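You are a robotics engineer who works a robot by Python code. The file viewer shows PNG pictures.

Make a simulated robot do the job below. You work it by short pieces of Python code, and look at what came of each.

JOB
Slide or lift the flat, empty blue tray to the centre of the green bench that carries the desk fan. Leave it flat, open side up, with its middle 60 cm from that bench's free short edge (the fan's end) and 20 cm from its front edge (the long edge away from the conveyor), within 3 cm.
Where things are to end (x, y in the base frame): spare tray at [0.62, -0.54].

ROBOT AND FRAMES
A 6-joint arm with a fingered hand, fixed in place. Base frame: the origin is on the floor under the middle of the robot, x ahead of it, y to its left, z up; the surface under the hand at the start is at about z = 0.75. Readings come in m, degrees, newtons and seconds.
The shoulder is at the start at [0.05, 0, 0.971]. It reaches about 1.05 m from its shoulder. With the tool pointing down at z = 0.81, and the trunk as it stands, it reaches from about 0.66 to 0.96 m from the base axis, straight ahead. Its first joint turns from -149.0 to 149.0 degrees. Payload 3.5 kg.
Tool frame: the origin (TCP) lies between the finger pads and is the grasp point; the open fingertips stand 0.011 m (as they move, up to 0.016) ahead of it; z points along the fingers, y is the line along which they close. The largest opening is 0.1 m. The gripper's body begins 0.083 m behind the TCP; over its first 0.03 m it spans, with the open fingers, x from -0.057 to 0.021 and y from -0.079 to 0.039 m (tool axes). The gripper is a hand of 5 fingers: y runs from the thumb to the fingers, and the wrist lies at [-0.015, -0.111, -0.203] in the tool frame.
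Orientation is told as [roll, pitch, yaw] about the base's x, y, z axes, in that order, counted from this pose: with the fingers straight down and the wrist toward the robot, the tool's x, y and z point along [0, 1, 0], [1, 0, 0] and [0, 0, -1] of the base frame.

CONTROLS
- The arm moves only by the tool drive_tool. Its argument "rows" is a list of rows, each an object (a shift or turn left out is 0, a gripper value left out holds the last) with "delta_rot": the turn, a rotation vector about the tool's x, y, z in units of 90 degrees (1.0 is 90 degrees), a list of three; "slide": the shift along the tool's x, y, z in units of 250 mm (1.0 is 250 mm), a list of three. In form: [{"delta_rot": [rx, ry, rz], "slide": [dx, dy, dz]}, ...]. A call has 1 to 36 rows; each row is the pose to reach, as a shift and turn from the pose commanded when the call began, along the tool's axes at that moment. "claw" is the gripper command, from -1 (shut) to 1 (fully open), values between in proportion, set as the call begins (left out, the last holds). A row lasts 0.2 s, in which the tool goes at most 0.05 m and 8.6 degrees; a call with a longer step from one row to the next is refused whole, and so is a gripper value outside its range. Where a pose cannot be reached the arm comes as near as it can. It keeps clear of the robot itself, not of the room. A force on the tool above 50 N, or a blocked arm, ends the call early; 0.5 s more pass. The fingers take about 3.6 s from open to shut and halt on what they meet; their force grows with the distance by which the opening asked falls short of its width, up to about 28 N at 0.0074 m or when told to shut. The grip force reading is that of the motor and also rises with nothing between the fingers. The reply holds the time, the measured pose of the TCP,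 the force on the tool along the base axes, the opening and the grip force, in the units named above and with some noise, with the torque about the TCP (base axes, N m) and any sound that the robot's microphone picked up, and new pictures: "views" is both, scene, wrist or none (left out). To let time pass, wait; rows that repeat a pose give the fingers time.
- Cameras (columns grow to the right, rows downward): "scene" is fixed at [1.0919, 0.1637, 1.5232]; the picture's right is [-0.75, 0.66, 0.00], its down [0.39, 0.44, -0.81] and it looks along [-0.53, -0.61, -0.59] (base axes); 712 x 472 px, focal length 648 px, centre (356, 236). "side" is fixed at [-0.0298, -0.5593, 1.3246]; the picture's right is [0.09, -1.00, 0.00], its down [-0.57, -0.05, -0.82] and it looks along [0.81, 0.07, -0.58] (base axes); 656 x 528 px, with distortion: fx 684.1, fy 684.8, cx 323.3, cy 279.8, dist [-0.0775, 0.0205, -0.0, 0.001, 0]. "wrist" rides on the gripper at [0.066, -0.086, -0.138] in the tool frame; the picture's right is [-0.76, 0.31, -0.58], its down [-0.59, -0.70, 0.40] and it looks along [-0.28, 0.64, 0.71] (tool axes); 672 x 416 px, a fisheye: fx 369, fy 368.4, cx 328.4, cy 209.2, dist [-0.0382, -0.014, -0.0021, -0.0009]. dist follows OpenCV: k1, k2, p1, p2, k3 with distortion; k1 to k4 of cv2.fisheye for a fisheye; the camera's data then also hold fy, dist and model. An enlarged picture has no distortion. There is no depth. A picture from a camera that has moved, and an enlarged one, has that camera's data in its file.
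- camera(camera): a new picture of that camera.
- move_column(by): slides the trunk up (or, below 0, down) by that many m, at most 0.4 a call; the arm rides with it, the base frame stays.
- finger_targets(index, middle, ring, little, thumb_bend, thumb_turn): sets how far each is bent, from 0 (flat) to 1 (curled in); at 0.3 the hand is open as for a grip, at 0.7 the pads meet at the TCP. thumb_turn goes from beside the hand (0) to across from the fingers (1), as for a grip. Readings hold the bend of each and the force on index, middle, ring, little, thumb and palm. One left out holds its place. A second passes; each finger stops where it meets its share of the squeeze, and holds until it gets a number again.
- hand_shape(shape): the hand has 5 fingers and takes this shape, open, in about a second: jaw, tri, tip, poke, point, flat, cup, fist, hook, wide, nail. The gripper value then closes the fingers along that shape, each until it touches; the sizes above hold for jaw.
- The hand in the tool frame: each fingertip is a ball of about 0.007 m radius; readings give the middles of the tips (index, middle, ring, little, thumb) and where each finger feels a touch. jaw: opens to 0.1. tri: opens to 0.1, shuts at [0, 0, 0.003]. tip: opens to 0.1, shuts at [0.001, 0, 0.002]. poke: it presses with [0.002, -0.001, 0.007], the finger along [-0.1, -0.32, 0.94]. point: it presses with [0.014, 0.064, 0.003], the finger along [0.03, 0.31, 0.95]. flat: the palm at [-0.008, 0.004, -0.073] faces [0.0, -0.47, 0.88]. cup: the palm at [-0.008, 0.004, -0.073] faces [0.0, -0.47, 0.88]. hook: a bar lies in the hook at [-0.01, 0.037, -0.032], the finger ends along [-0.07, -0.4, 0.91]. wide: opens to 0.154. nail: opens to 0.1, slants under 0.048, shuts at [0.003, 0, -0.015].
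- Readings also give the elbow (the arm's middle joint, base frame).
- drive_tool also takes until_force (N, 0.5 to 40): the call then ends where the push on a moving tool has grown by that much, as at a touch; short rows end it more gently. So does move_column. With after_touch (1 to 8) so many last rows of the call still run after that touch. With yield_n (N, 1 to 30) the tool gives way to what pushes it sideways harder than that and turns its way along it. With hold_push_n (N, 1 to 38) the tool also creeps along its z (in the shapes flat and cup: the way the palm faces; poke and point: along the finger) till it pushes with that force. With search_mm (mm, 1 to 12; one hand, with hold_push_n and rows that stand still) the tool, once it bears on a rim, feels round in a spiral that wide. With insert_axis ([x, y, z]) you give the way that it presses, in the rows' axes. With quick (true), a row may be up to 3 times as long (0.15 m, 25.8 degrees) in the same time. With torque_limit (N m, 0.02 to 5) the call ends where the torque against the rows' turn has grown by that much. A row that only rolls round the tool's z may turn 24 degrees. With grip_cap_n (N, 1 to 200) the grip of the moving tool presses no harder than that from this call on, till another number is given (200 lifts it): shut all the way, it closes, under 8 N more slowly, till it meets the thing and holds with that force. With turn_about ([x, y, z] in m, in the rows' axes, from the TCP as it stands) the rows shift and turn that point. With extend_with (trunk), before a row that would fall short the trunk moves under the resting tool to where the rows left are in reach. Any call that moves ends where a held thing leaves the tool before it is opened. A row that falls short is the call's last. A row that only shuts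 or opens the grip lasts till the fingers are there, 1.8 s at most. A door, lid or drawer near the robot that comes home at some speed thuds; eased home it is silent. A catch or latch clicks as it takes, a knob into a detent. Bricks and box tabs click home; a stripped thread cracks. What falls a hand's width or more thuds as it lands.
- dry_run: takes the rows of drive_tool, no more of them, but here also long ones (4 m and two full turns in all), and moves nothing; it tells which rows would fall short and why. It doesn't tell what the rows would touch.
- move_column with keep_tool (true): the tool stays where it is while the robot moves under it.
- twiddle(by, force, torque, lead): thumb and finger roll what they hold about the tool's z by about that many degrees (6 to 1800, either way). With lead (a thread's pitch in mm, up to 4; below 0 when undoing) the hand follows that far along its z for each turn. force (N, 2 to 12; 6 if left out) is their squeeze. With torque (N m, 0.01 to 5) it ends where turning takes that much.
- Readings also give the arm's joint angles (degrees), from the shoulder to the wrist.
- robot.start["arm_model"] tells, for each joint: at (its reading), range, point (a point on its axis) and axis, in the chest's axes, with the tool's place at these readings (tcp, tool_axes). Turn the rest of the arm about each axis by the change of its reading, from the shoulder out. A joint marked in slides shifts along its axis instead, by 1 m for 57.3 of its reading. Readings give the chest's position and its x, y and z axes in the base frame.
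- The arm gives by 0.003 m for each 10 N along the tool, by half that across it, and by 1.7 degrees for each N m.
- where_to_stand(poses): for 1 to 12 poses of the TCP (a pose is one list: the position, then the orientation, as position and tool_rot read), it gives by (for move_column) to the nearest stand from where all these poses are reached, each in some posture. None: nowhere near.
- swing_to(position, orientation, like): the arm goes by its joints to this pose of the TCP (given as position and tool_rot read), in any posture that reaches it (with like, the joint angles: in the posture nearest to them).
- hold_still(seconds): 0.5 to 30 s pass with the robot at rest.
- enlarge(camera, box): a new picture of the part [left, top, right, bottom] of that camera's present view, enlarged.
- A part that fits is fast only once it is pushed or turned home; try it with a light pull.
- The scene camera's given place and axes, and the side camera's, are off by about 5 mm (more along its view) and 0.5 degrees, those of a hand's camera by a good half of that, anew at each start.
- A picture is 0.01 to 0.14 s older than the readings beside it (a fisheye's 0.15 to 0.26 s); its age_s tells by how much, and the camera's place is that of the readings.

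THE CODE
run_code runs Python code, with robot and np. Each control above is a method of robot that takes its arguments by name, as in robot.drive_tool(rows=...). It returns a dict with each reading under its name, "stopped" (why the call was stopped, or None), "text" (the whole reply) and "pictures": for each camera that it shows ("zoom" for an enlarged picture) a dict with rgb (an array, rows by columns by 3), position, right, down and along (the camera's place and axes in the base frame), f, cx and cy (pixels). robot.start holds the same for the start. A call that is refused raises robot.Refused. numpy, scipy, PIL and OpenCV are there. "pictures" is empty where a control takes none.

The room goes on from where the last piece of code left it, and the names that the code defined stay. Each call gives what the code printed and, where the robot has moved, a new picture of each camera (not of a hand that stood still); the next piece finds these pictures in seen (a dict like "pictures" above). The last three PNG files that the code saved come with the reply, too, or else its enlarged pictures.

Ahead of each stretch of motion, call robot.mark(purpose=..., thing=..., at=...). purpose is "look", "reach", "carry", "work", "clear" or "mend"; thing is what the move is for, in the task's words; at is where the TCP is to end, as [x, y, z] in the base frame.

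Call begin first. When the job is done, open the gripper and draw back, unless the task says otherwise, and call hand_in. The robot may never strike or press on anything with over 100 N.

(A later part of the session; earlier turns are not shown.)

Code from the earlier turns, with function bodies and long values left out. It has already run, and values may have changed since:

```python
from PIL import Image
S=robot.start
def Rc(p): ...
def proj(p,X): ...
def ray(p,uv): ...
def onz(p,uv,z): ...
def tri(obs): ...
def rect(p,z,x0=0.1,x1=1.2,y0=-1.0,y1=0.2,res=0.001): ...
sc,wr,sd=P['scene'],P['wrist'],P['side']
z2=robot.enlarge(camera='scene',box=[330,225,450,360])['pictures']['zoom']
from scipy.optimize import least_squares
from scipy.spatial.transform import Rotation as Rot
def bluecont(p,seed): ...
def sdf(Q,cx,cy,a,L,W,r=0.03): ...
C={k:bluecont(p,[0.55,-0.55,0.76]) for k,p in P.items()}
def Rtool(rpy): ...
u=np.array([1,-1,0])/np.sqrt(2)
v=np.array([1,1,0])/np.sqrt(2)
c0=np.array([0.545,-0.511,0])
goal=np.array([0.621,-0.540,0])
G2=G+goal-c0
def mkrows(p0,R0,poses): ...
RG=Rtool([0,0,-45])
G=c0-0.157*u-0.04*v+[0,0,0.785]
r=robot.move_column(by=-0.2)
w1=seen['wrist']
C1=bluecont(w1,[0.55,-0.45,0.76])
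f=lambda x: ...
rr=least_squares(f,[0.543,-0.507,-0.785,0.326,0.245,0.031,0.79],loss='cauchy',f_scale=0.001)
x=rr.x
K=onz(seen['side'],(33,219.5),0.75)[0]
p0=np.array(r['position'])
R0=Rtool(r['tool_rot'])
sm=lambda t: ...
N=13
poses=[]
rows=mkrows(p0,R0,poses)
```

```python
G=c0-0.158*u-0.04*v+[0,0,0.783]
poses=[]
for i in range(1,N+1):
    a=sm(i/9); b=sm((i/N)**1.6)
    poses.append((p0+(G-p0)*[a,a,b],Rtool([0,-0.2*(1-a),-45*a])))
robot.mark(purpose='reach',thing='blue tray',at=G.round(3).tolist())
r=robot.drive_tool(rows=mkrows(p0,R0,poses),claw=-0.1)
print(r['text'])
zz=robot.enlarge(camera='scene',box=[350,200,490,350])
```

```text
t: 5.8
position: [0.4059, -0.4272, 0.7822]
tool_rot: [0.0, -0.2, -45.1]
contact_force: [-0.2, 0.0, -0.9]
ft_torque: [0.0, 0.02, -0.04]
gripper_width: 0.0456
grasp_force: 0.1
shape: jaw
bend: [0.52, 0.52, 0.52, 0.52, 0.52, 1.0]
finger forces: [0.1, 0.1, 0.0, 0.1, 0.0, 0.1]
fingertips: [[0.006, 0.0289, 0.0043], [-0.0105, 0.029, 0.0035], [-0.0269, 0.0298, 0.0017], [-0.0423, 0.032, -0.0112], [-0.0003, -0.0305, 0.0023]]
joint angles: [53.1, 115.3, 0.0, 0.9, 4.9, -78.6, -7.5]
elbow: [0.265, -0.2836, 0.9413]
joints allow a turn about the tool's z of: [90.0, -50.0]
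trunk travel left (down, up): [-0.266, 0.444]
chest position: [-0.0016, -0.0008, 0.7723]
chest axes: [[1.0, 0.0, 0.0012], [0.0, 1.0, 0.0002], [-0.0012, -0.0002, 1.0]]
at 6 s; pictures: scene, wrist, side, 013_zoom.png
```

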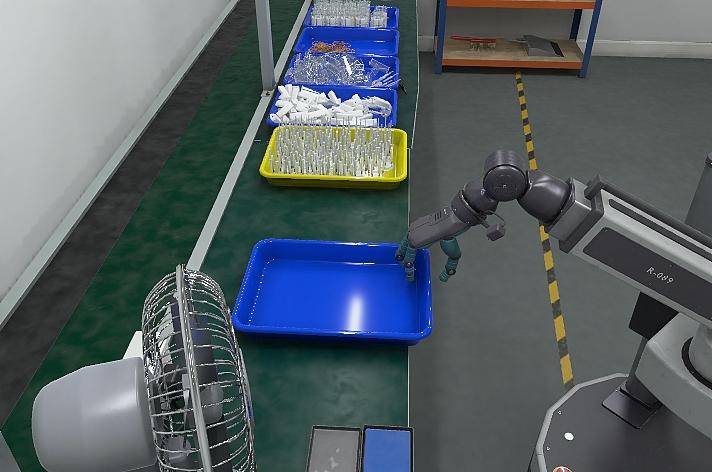

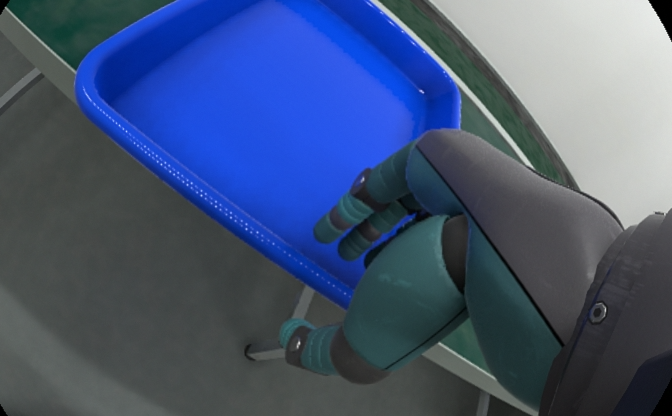

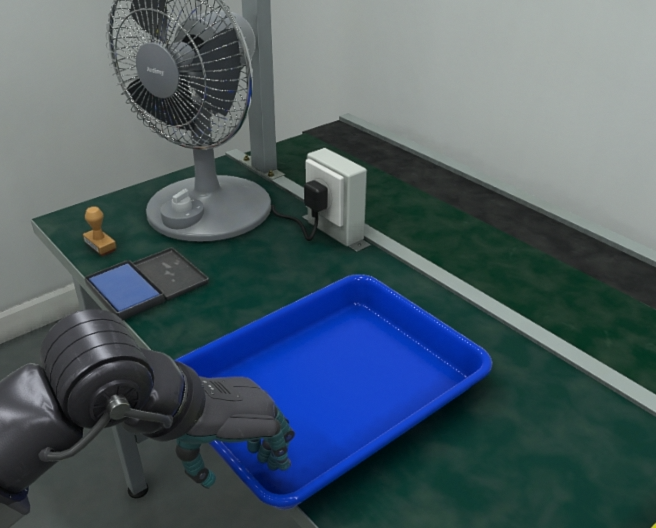

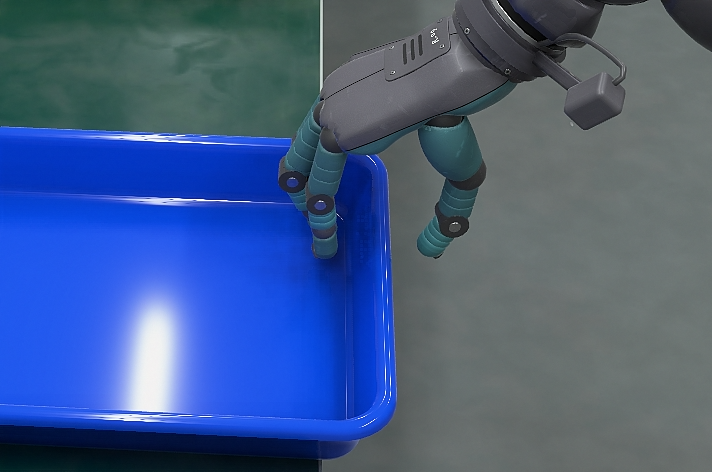

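```python
r=robot.drive_tool(rows=[{'slide':[0,0,0]}],claw=-1,grip_cap_n=12)
print(r['text'])
zz=robot.enlarge(camera='scene',box=[350,200,490,350])
```

```text
t: 8.3
position: [0.4058, -0.4272, 0.7821]
tool_rot: [-0.1, -0.3, -44.9]
contact_force: [0.0, 0.0, -0.7]
mean force: [0.48, 0.11, 0.21]
ft_torque: [-0.13, -0.06, 0.09]
gripper_width: 0.0055
grasp_force: 11.8
shape: jaw
bend: [0.69, 0.68, 0.69, 0.71, 0.66, 1.0]
finger forces: [4.3, 5.4, 1.6, 0.0, 10.5, 0.1]
fingertips: [[0.0054, 0.0092, 0.0018], [-0.0104, 0.0094, 0.004], [-0.0274, 0.0078, -0.0003], [-0.0428, 0.0063, -0.0117], [0.0005, -0.0121, 0.0029]]
touch: [[0.0052, 0.0031, 0.0046], [-0.0107, 0.0041, 0.0071], [-0.0275, 0.0031, 0.002], -, [0.0005, -0.009, -0.002]]
joint angles: [53.2, 115.3, 0.0, 0.8, 5.0, -78.4, -7.7]
elbow: [0.2695, -0.2841, 0.9406]
joints allow a turn about the tool's z of: [90.0, -50.0]
trunk travel left (down, up): [-0.266, 0.444]
chest position: [-0.0016, -0.0009, 0.7723]
chest axes: [[1.0, 0.0, 0.0012], [0.0, 1.0, 0.0002], [-0.0012, -0.0002, 1.0]]
at 8 s; pictures: scene, wrist, side, 016_zoom.png
```

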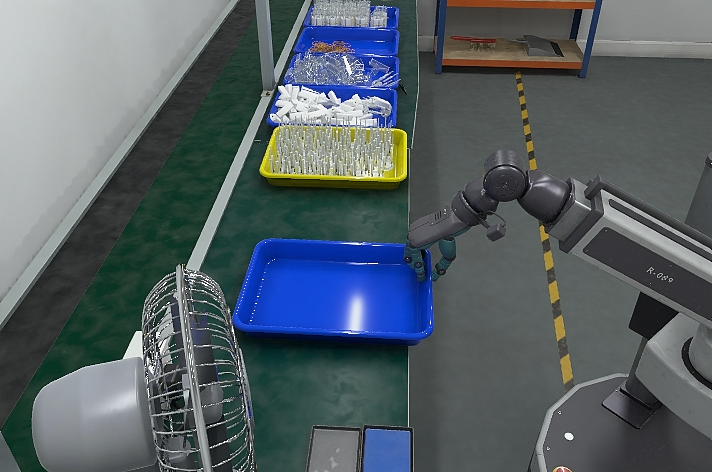

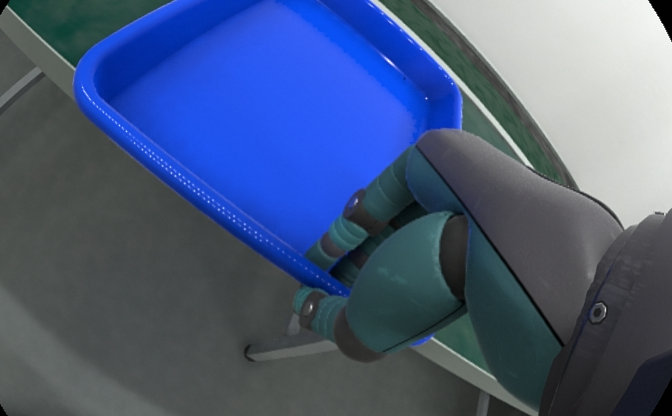

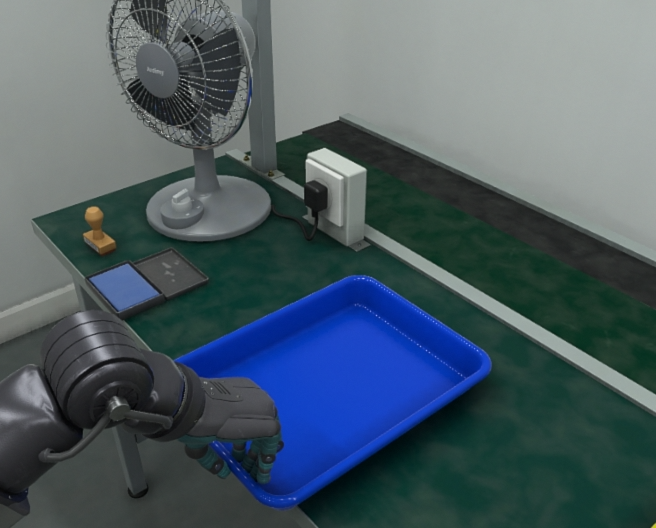

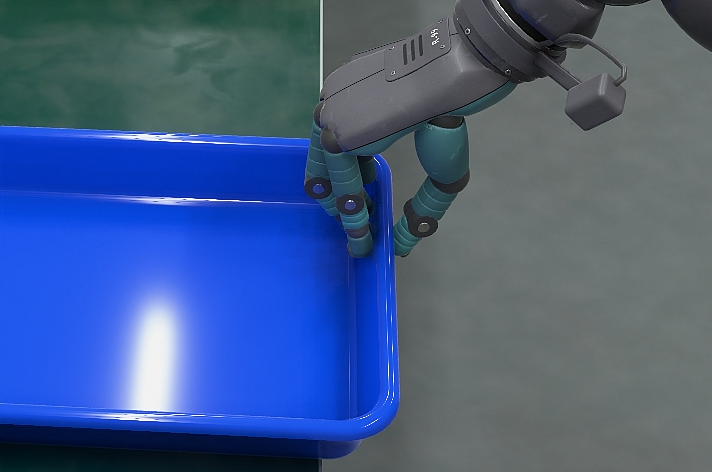

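```python
D=np.array([0.078,-0.031,0.001])
robot.mark(purpose='carry',thing='blue tray',at=(G+D).round(3).tolist())
r=robot.drive_tool(rows=mkrows(G,RG,[(G+D*sm(i/10),RG) for i in range(1,11)]),views='both')
print(r['text'])
def fit(p,z=0.792,seed=(0.64,-0.56,0.76),ymax=None):
    c=bluecont(p,seed); Q=onz(p,c+.5,z)
    q=least_squares(lambda x:sdf(Q,*x,0.328,0.2475,0.031),[0.62,-0.54,-0.785],loss='cauchy',f_scale=0.001)
    return q.x[:2].round(4),np.degrees(q.x[2]).round(1)
for k in ('scene','side'): print(k,fit(robot.camera(camera=k)['pictures'][k]))
```

```text
t: 10.7
position: [0.4843, -0.4578, 0.7823]
tool_rot: [-0.2, -0.2, -45.0]
contact_force: [-0.4, 0.4, 0.2]
ft_torque: [-0.09, -0.06, -0.01]
gripper_width: 0.0056
grasp_force: 12.1
shape: jaw
bend: [0.69, 0.69, 0.71, 0.71, 0.66, 1.0]
finger forces: [6.3, 4.4, 0.1, 0.0, 10.8, 0.0]
fingertips: [[0.0054, 0.0092, 0.0018], [-0.0111, 0.0082, 0.0044], [-0.0288, 0.0066, 0.0001], [-0.0428, 0.0063, -0.0117], [0.0014, -0.0125, 0.0021]]
touch: [[0.0057, 0.0055, 0.0045], [-0.0097, 0.0031, 0.0053], -, -, [0.0006, -0.0087, -0.0031]]
joint angles: [48.4, 112.2, 0.0, 4.7, 2.0, -75.0, -3.2]
elbow: [0.3327, -0.3211, 0.9462]
joints allow a turn about the tool's z of: [90.0, -50.0]
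trunk travel left (down, up): [-0.266, 0.444]
chest position: [-0.0015, -0.0009, 0.7723]
chest axes: [[1.0, 0.0, 0.0011], [0.0, 1.0, 0.0002], [-0.0011, -0.0002, 1.0]]
scene (array([ 0.6139, -0.5568]), np.float64(-52.9))
side (array([ 0.6104, -0.557 ]), np.float64(-51.7))
at 11 s; pictures: scene, wrist, side
```

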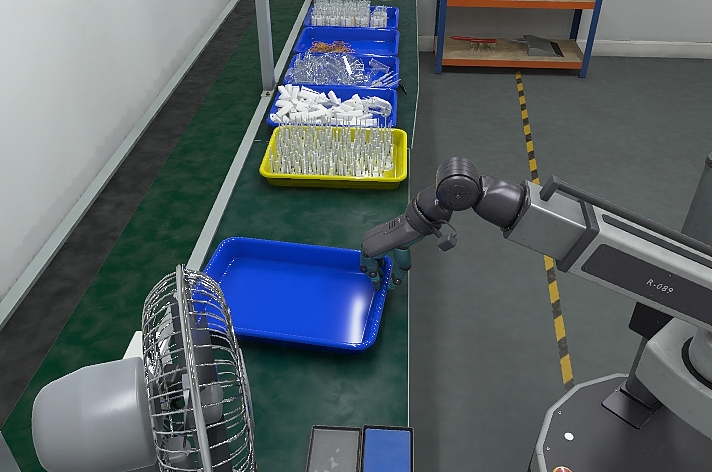

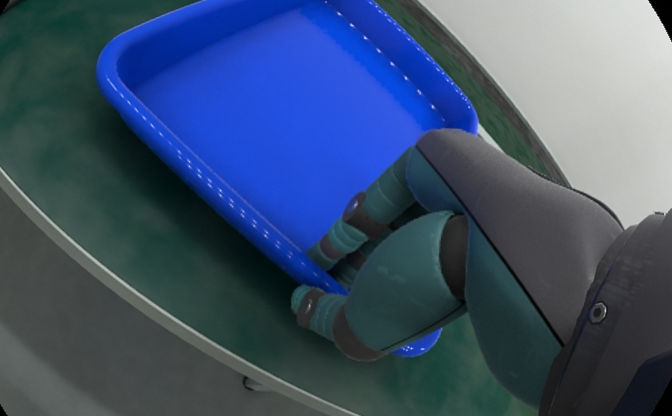

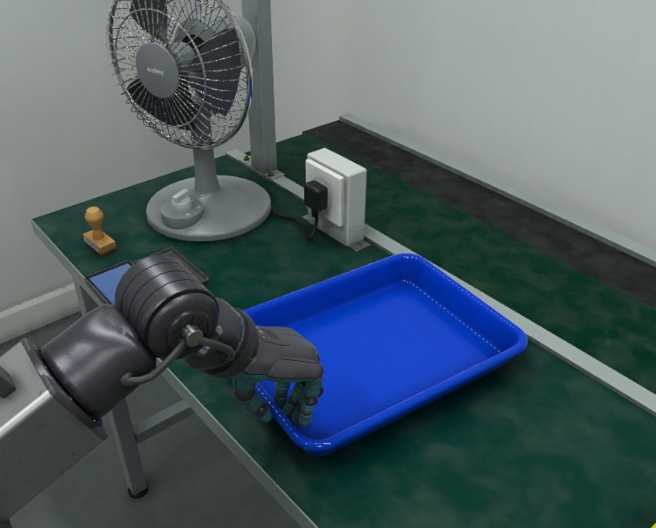

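```python
G1=G+D
robot.mark(purpose='carry',thing='blue tray',at=G1.round(3).tolist())
r=robot.drive_tool(rows=mkrows(G1,RG,[(G1,Rtool([0,0,-45+8*sm(i/6)])) for i in range(1,7)]),claw=-1,grip_cap_n=18)
R1=Rtool([0,0,-37])
print(r['text'])
for k in ('scene','side'): print(k,fit(robot.camera(camera=k)['pictures'][k]))
```

```text
t: 12.3
position: [0.4854, -0.4567, 0.7827]
tool_rot: [-0.1, -0.1, -37.4]
contact_force: [-0.5, 0.6, 0.4]
ft_torque: [-0.13, -0.12, -0.07]
gripper_width: 0.0066
grasp_force: 18.1
shape: jaw
bend: [0.68, 0.7, 0.72, 0.72, 0.67, 1.0]
finger forces: [10.5, 6.6, 0.0, 0.0, 16.8, 0.0]
fingertips: [[0.005, 0.0101, 0.0031], [-0.0123, 0.0075, 0.0038], [-0.0266, 0.0037, -0.001], [-0.0432, 0.0049, -0.0118], [0.0029, -0.0115, 0.0028]]
touch: [[0.0054, 0.0054, 0.0041], [-0.0108, 0.0016, 0.0042], -, -, [0.0005, -0.0091, -0.0025]]
joint angles: [49.8, 112.1, 0.0, 4.9, 7.5, -75.7, -12.0]
elbow: [0.3304, -0.3313, 0.9475]
joints allow a turn about the tool's z of: [100.0, -40.0]
trunk travel left (down, up): [-0.266, 0.444]
chest position: [-0.0015, -0.0009, 0.7723]
chest axes: [[1.0, 0.0, 0.0011], [0.0, 1.0, 0.0003], [-0.0011, -0.0003, 1.0]]
scene (array([ 0.6146, -0.5573]), np.float64(-52.9))
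side (array([ 0.6117, -0.5575]), np.float64(-51.7))
at 12 s; pictures: scene, wrist, side
```

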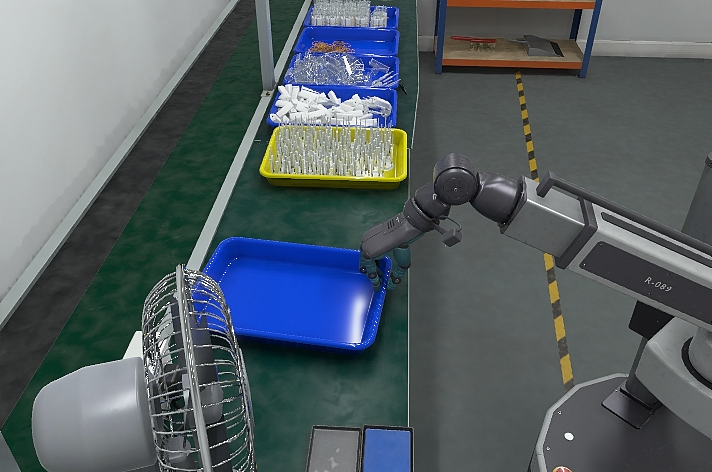

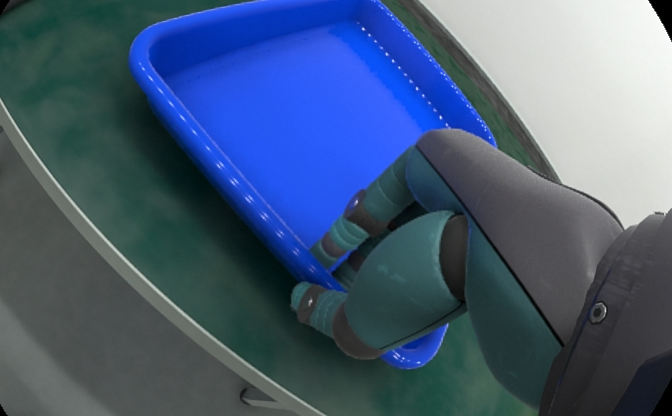

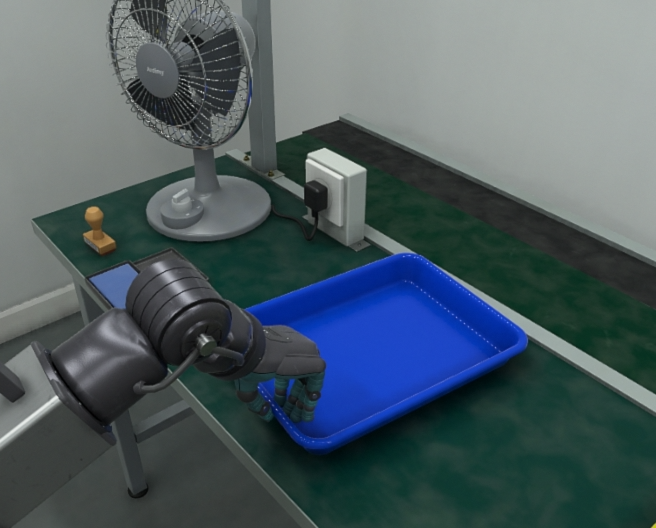

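```python
D2=0.026*v-0.002*u+[0,0,-0.001]
G2=G1+D2
robot.mark(purpose='carry',thing='blue tray',at=G2.round(3).tolist())
r=robot.drive_tool(rows=mkrows(G1,R1,[(G1+D2*sm(i/5),R1) for i in range(1,6)]))
print(r['text'])
for k in ('scene','side'): print(k,fit(robot.camera(camera=k)['pictures'][k]))
```

```text
t: 14.2
position: [0.5009, -0.4375, 0.7815]
tool_rot: [-0.2, -0.2, -37.6]
contact_force: [-1.3, 0.8, -0.2]
ft_torque: [-0.2, -0.13, -0.19]
gripper_width: 0.0066
grasp_force: 17.6
shape: jaw
bend: [0.68, 0.7, 0.72, 0.72, 0.67, 1.0]
finger forces: [15.3, 5.2, 0.0, 0.1, 20.2, 0.0]
fingertips: [[0.0072, 0.0105, 0.0022], [-0.0124, 0.0063, 0.0031], [-0.0266, 0.0037, -0.001], [-0.0432, 0.0049, -0.0118], [0.0029, -0.0115, 0.0028]]
touch: [[0.0078, 0.0076, 0.0046], [-0.0107, 0.0006, 0.0051], -, -, [0.0001, -0.009, -0.0035]]
joint angles: [47.0, 112.1, 0.0, 4.7, 5.6, -75.4, -9.1]
elbow: [0.3397, -0.3126, 0.9474]
joints allow a turn about the tool's z of: [100.0, -50.0]
trunk travel left (down, up): [-0.266, 0.444]
chest position: [-0.0016, -0.0009, 0.7723]
chest axes: [[1.0, 0.0, 0.0011], [0.0, 1.0, 0.0003], [-0.0011, -0.0003, 1.0]]
scene (array([ 0.6252, -0.5451]), np.float64(-56.3))
side (array([ 0.6217, -0.5458]), np.float64(-55.1))
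at 14 s; pictures: scene, wrist, side
```

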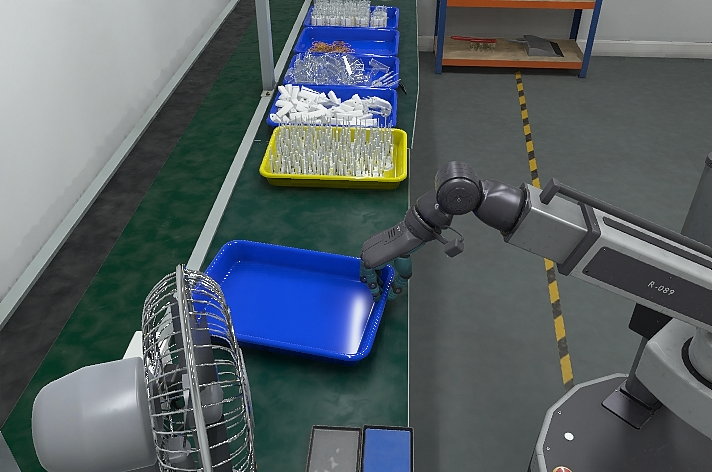

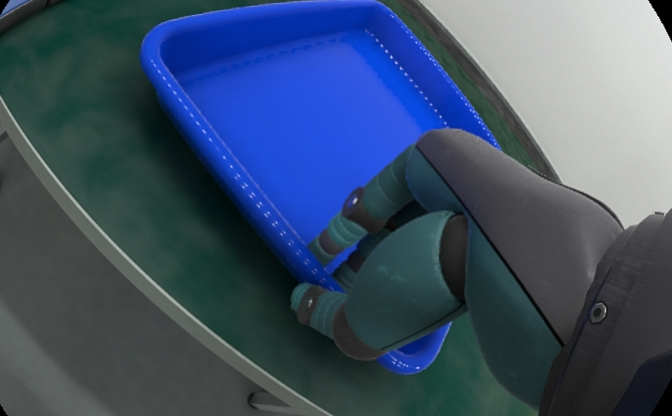

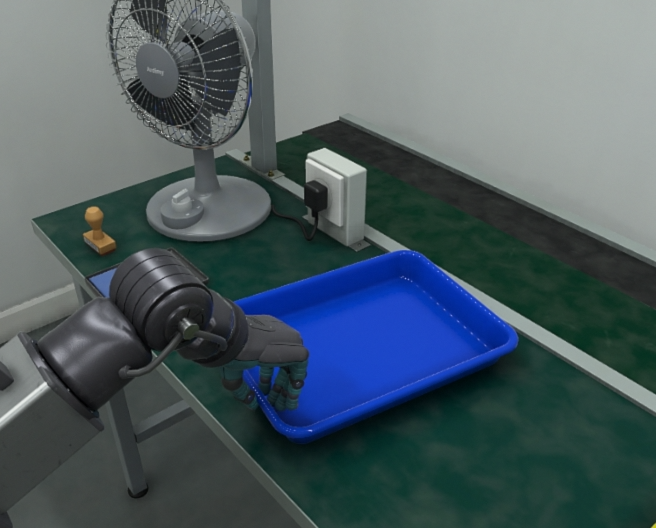

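```python
E=G2+[0,0,0.17]-0.08*u
robot.mark(purpose='clear',thing='blue tray',at=E.round(3).tolist())
r=robot.drive_tool(rows=[{'slide':[0,0,0]}],claw=-0.1)
print(r['gripper_width'],r['finger forces'],r['stopped'])
if r['gripper_width']>0.035 and max(r['finger forces'])<0.6:
    ps=[(G2+np.array([0,0,0.17])*sm(i/9)-0.08*u*sm((i-3)/6),R1) for i in range(1,10)]
    r=robot.drive_tool(rows=mkrows(G2,R1,ps),claw=1)
    print(r['text'])
for k in ('scene','side','wrist'):
    p=robot.camera(camera=k)['pictures'][k]
    print(k,fit(p,seed=(0.62,-0.48,0.76)))
    if k=='side': Image.fromarray(rect(p,0.792)).save('final_side.png')
```

```text
0.0488 [0.0, 0.0, 0.0, 0.0, 0.0, 0.0] None
t: 18.3
position: [0.4461, -0.3813, 0.9516]
tool_rot: [-0.1, -0.1, -36.9]
contact_force: [0.3, 0.7, 0.9]
ft_torque: [0.02, 0.01, 0.0]
gripper_width: 0.1
grasp_force: 0.1
shape: jaw
bend: [0.3, 0.3, 0.3, 0.31, 0.27, 0.97]
finger forces: [0.0, 0.1, 0.0, 0.0, 0.1, 0.1]
fingertips: [[0.0056, 0.0553, 0.0006], [-0.0107, 0.0563, 0.0042], [-0.0282, 0.0582, -0.0001], [-0.0434, 0.0535, -0.0202], [0.0003, -0.058, 0.0027]]
joint angles: [47.2, 130.8, 0.0, 6.0, 6.0, -94.2, -7.9]
elbow: [0.2982, -0.2697, 1.0911]
joints allow a turn about the tool's z of: [80.0, -40.0]
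trunk travel left (down, up): [-0.266, 0.444]
chest position: [-0.0016, -0.0008, 0.7723]
chest axes: [[1.0, 0.0, 0.0012], [0.0, 1.0, 0.0001], [-0.0012, -0.0001, 1.0]]
scene (array([ 0.6238, -0.5455]), np.float64(-55.4))
side (array([ 0.6211, -0.5459]), np.float64(-55.2))
wrist (array([ 0.6158, -0.539 ]), np.float64(-55.4))
at 18 s; pictures: scene, wrist, side, final_side.png
```

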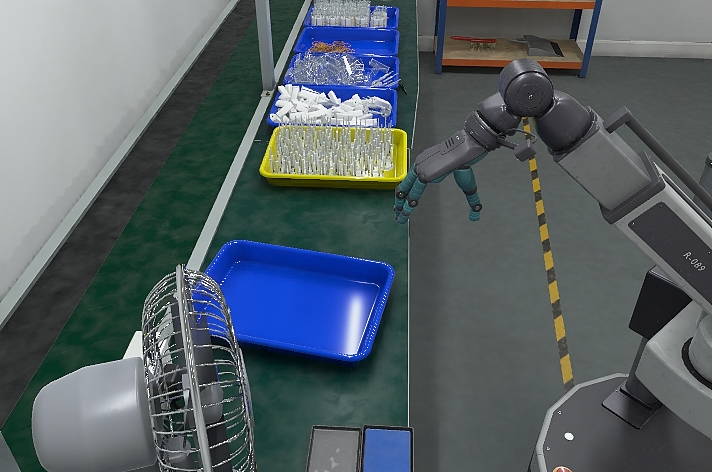

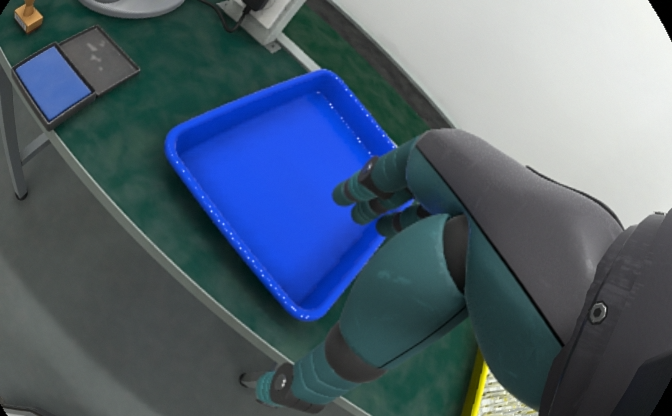

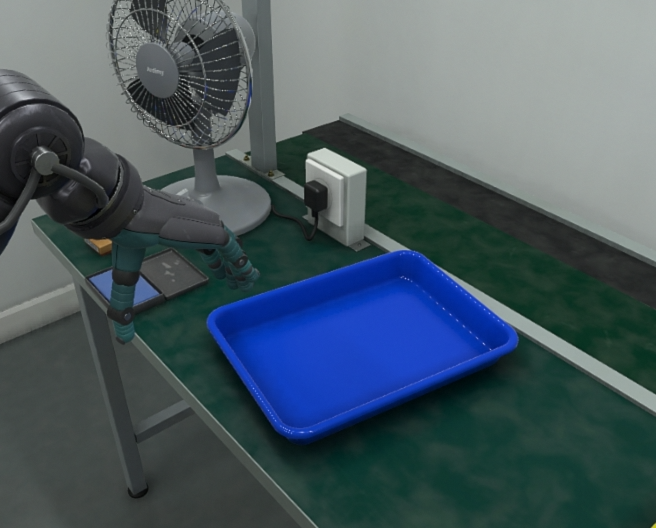

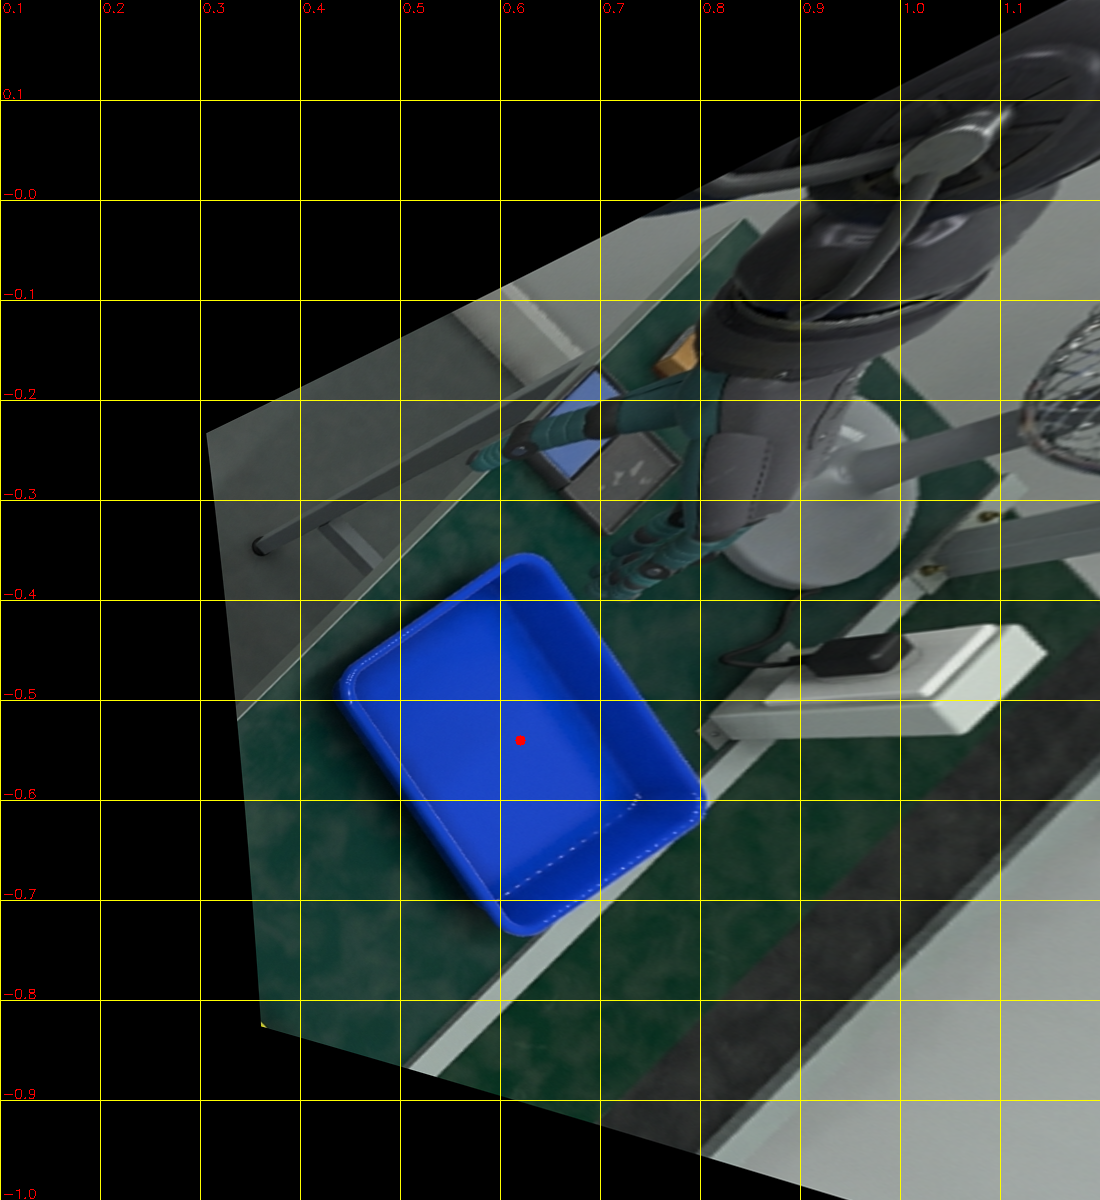

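Request:
hand_in()

```text
Handed in.
```

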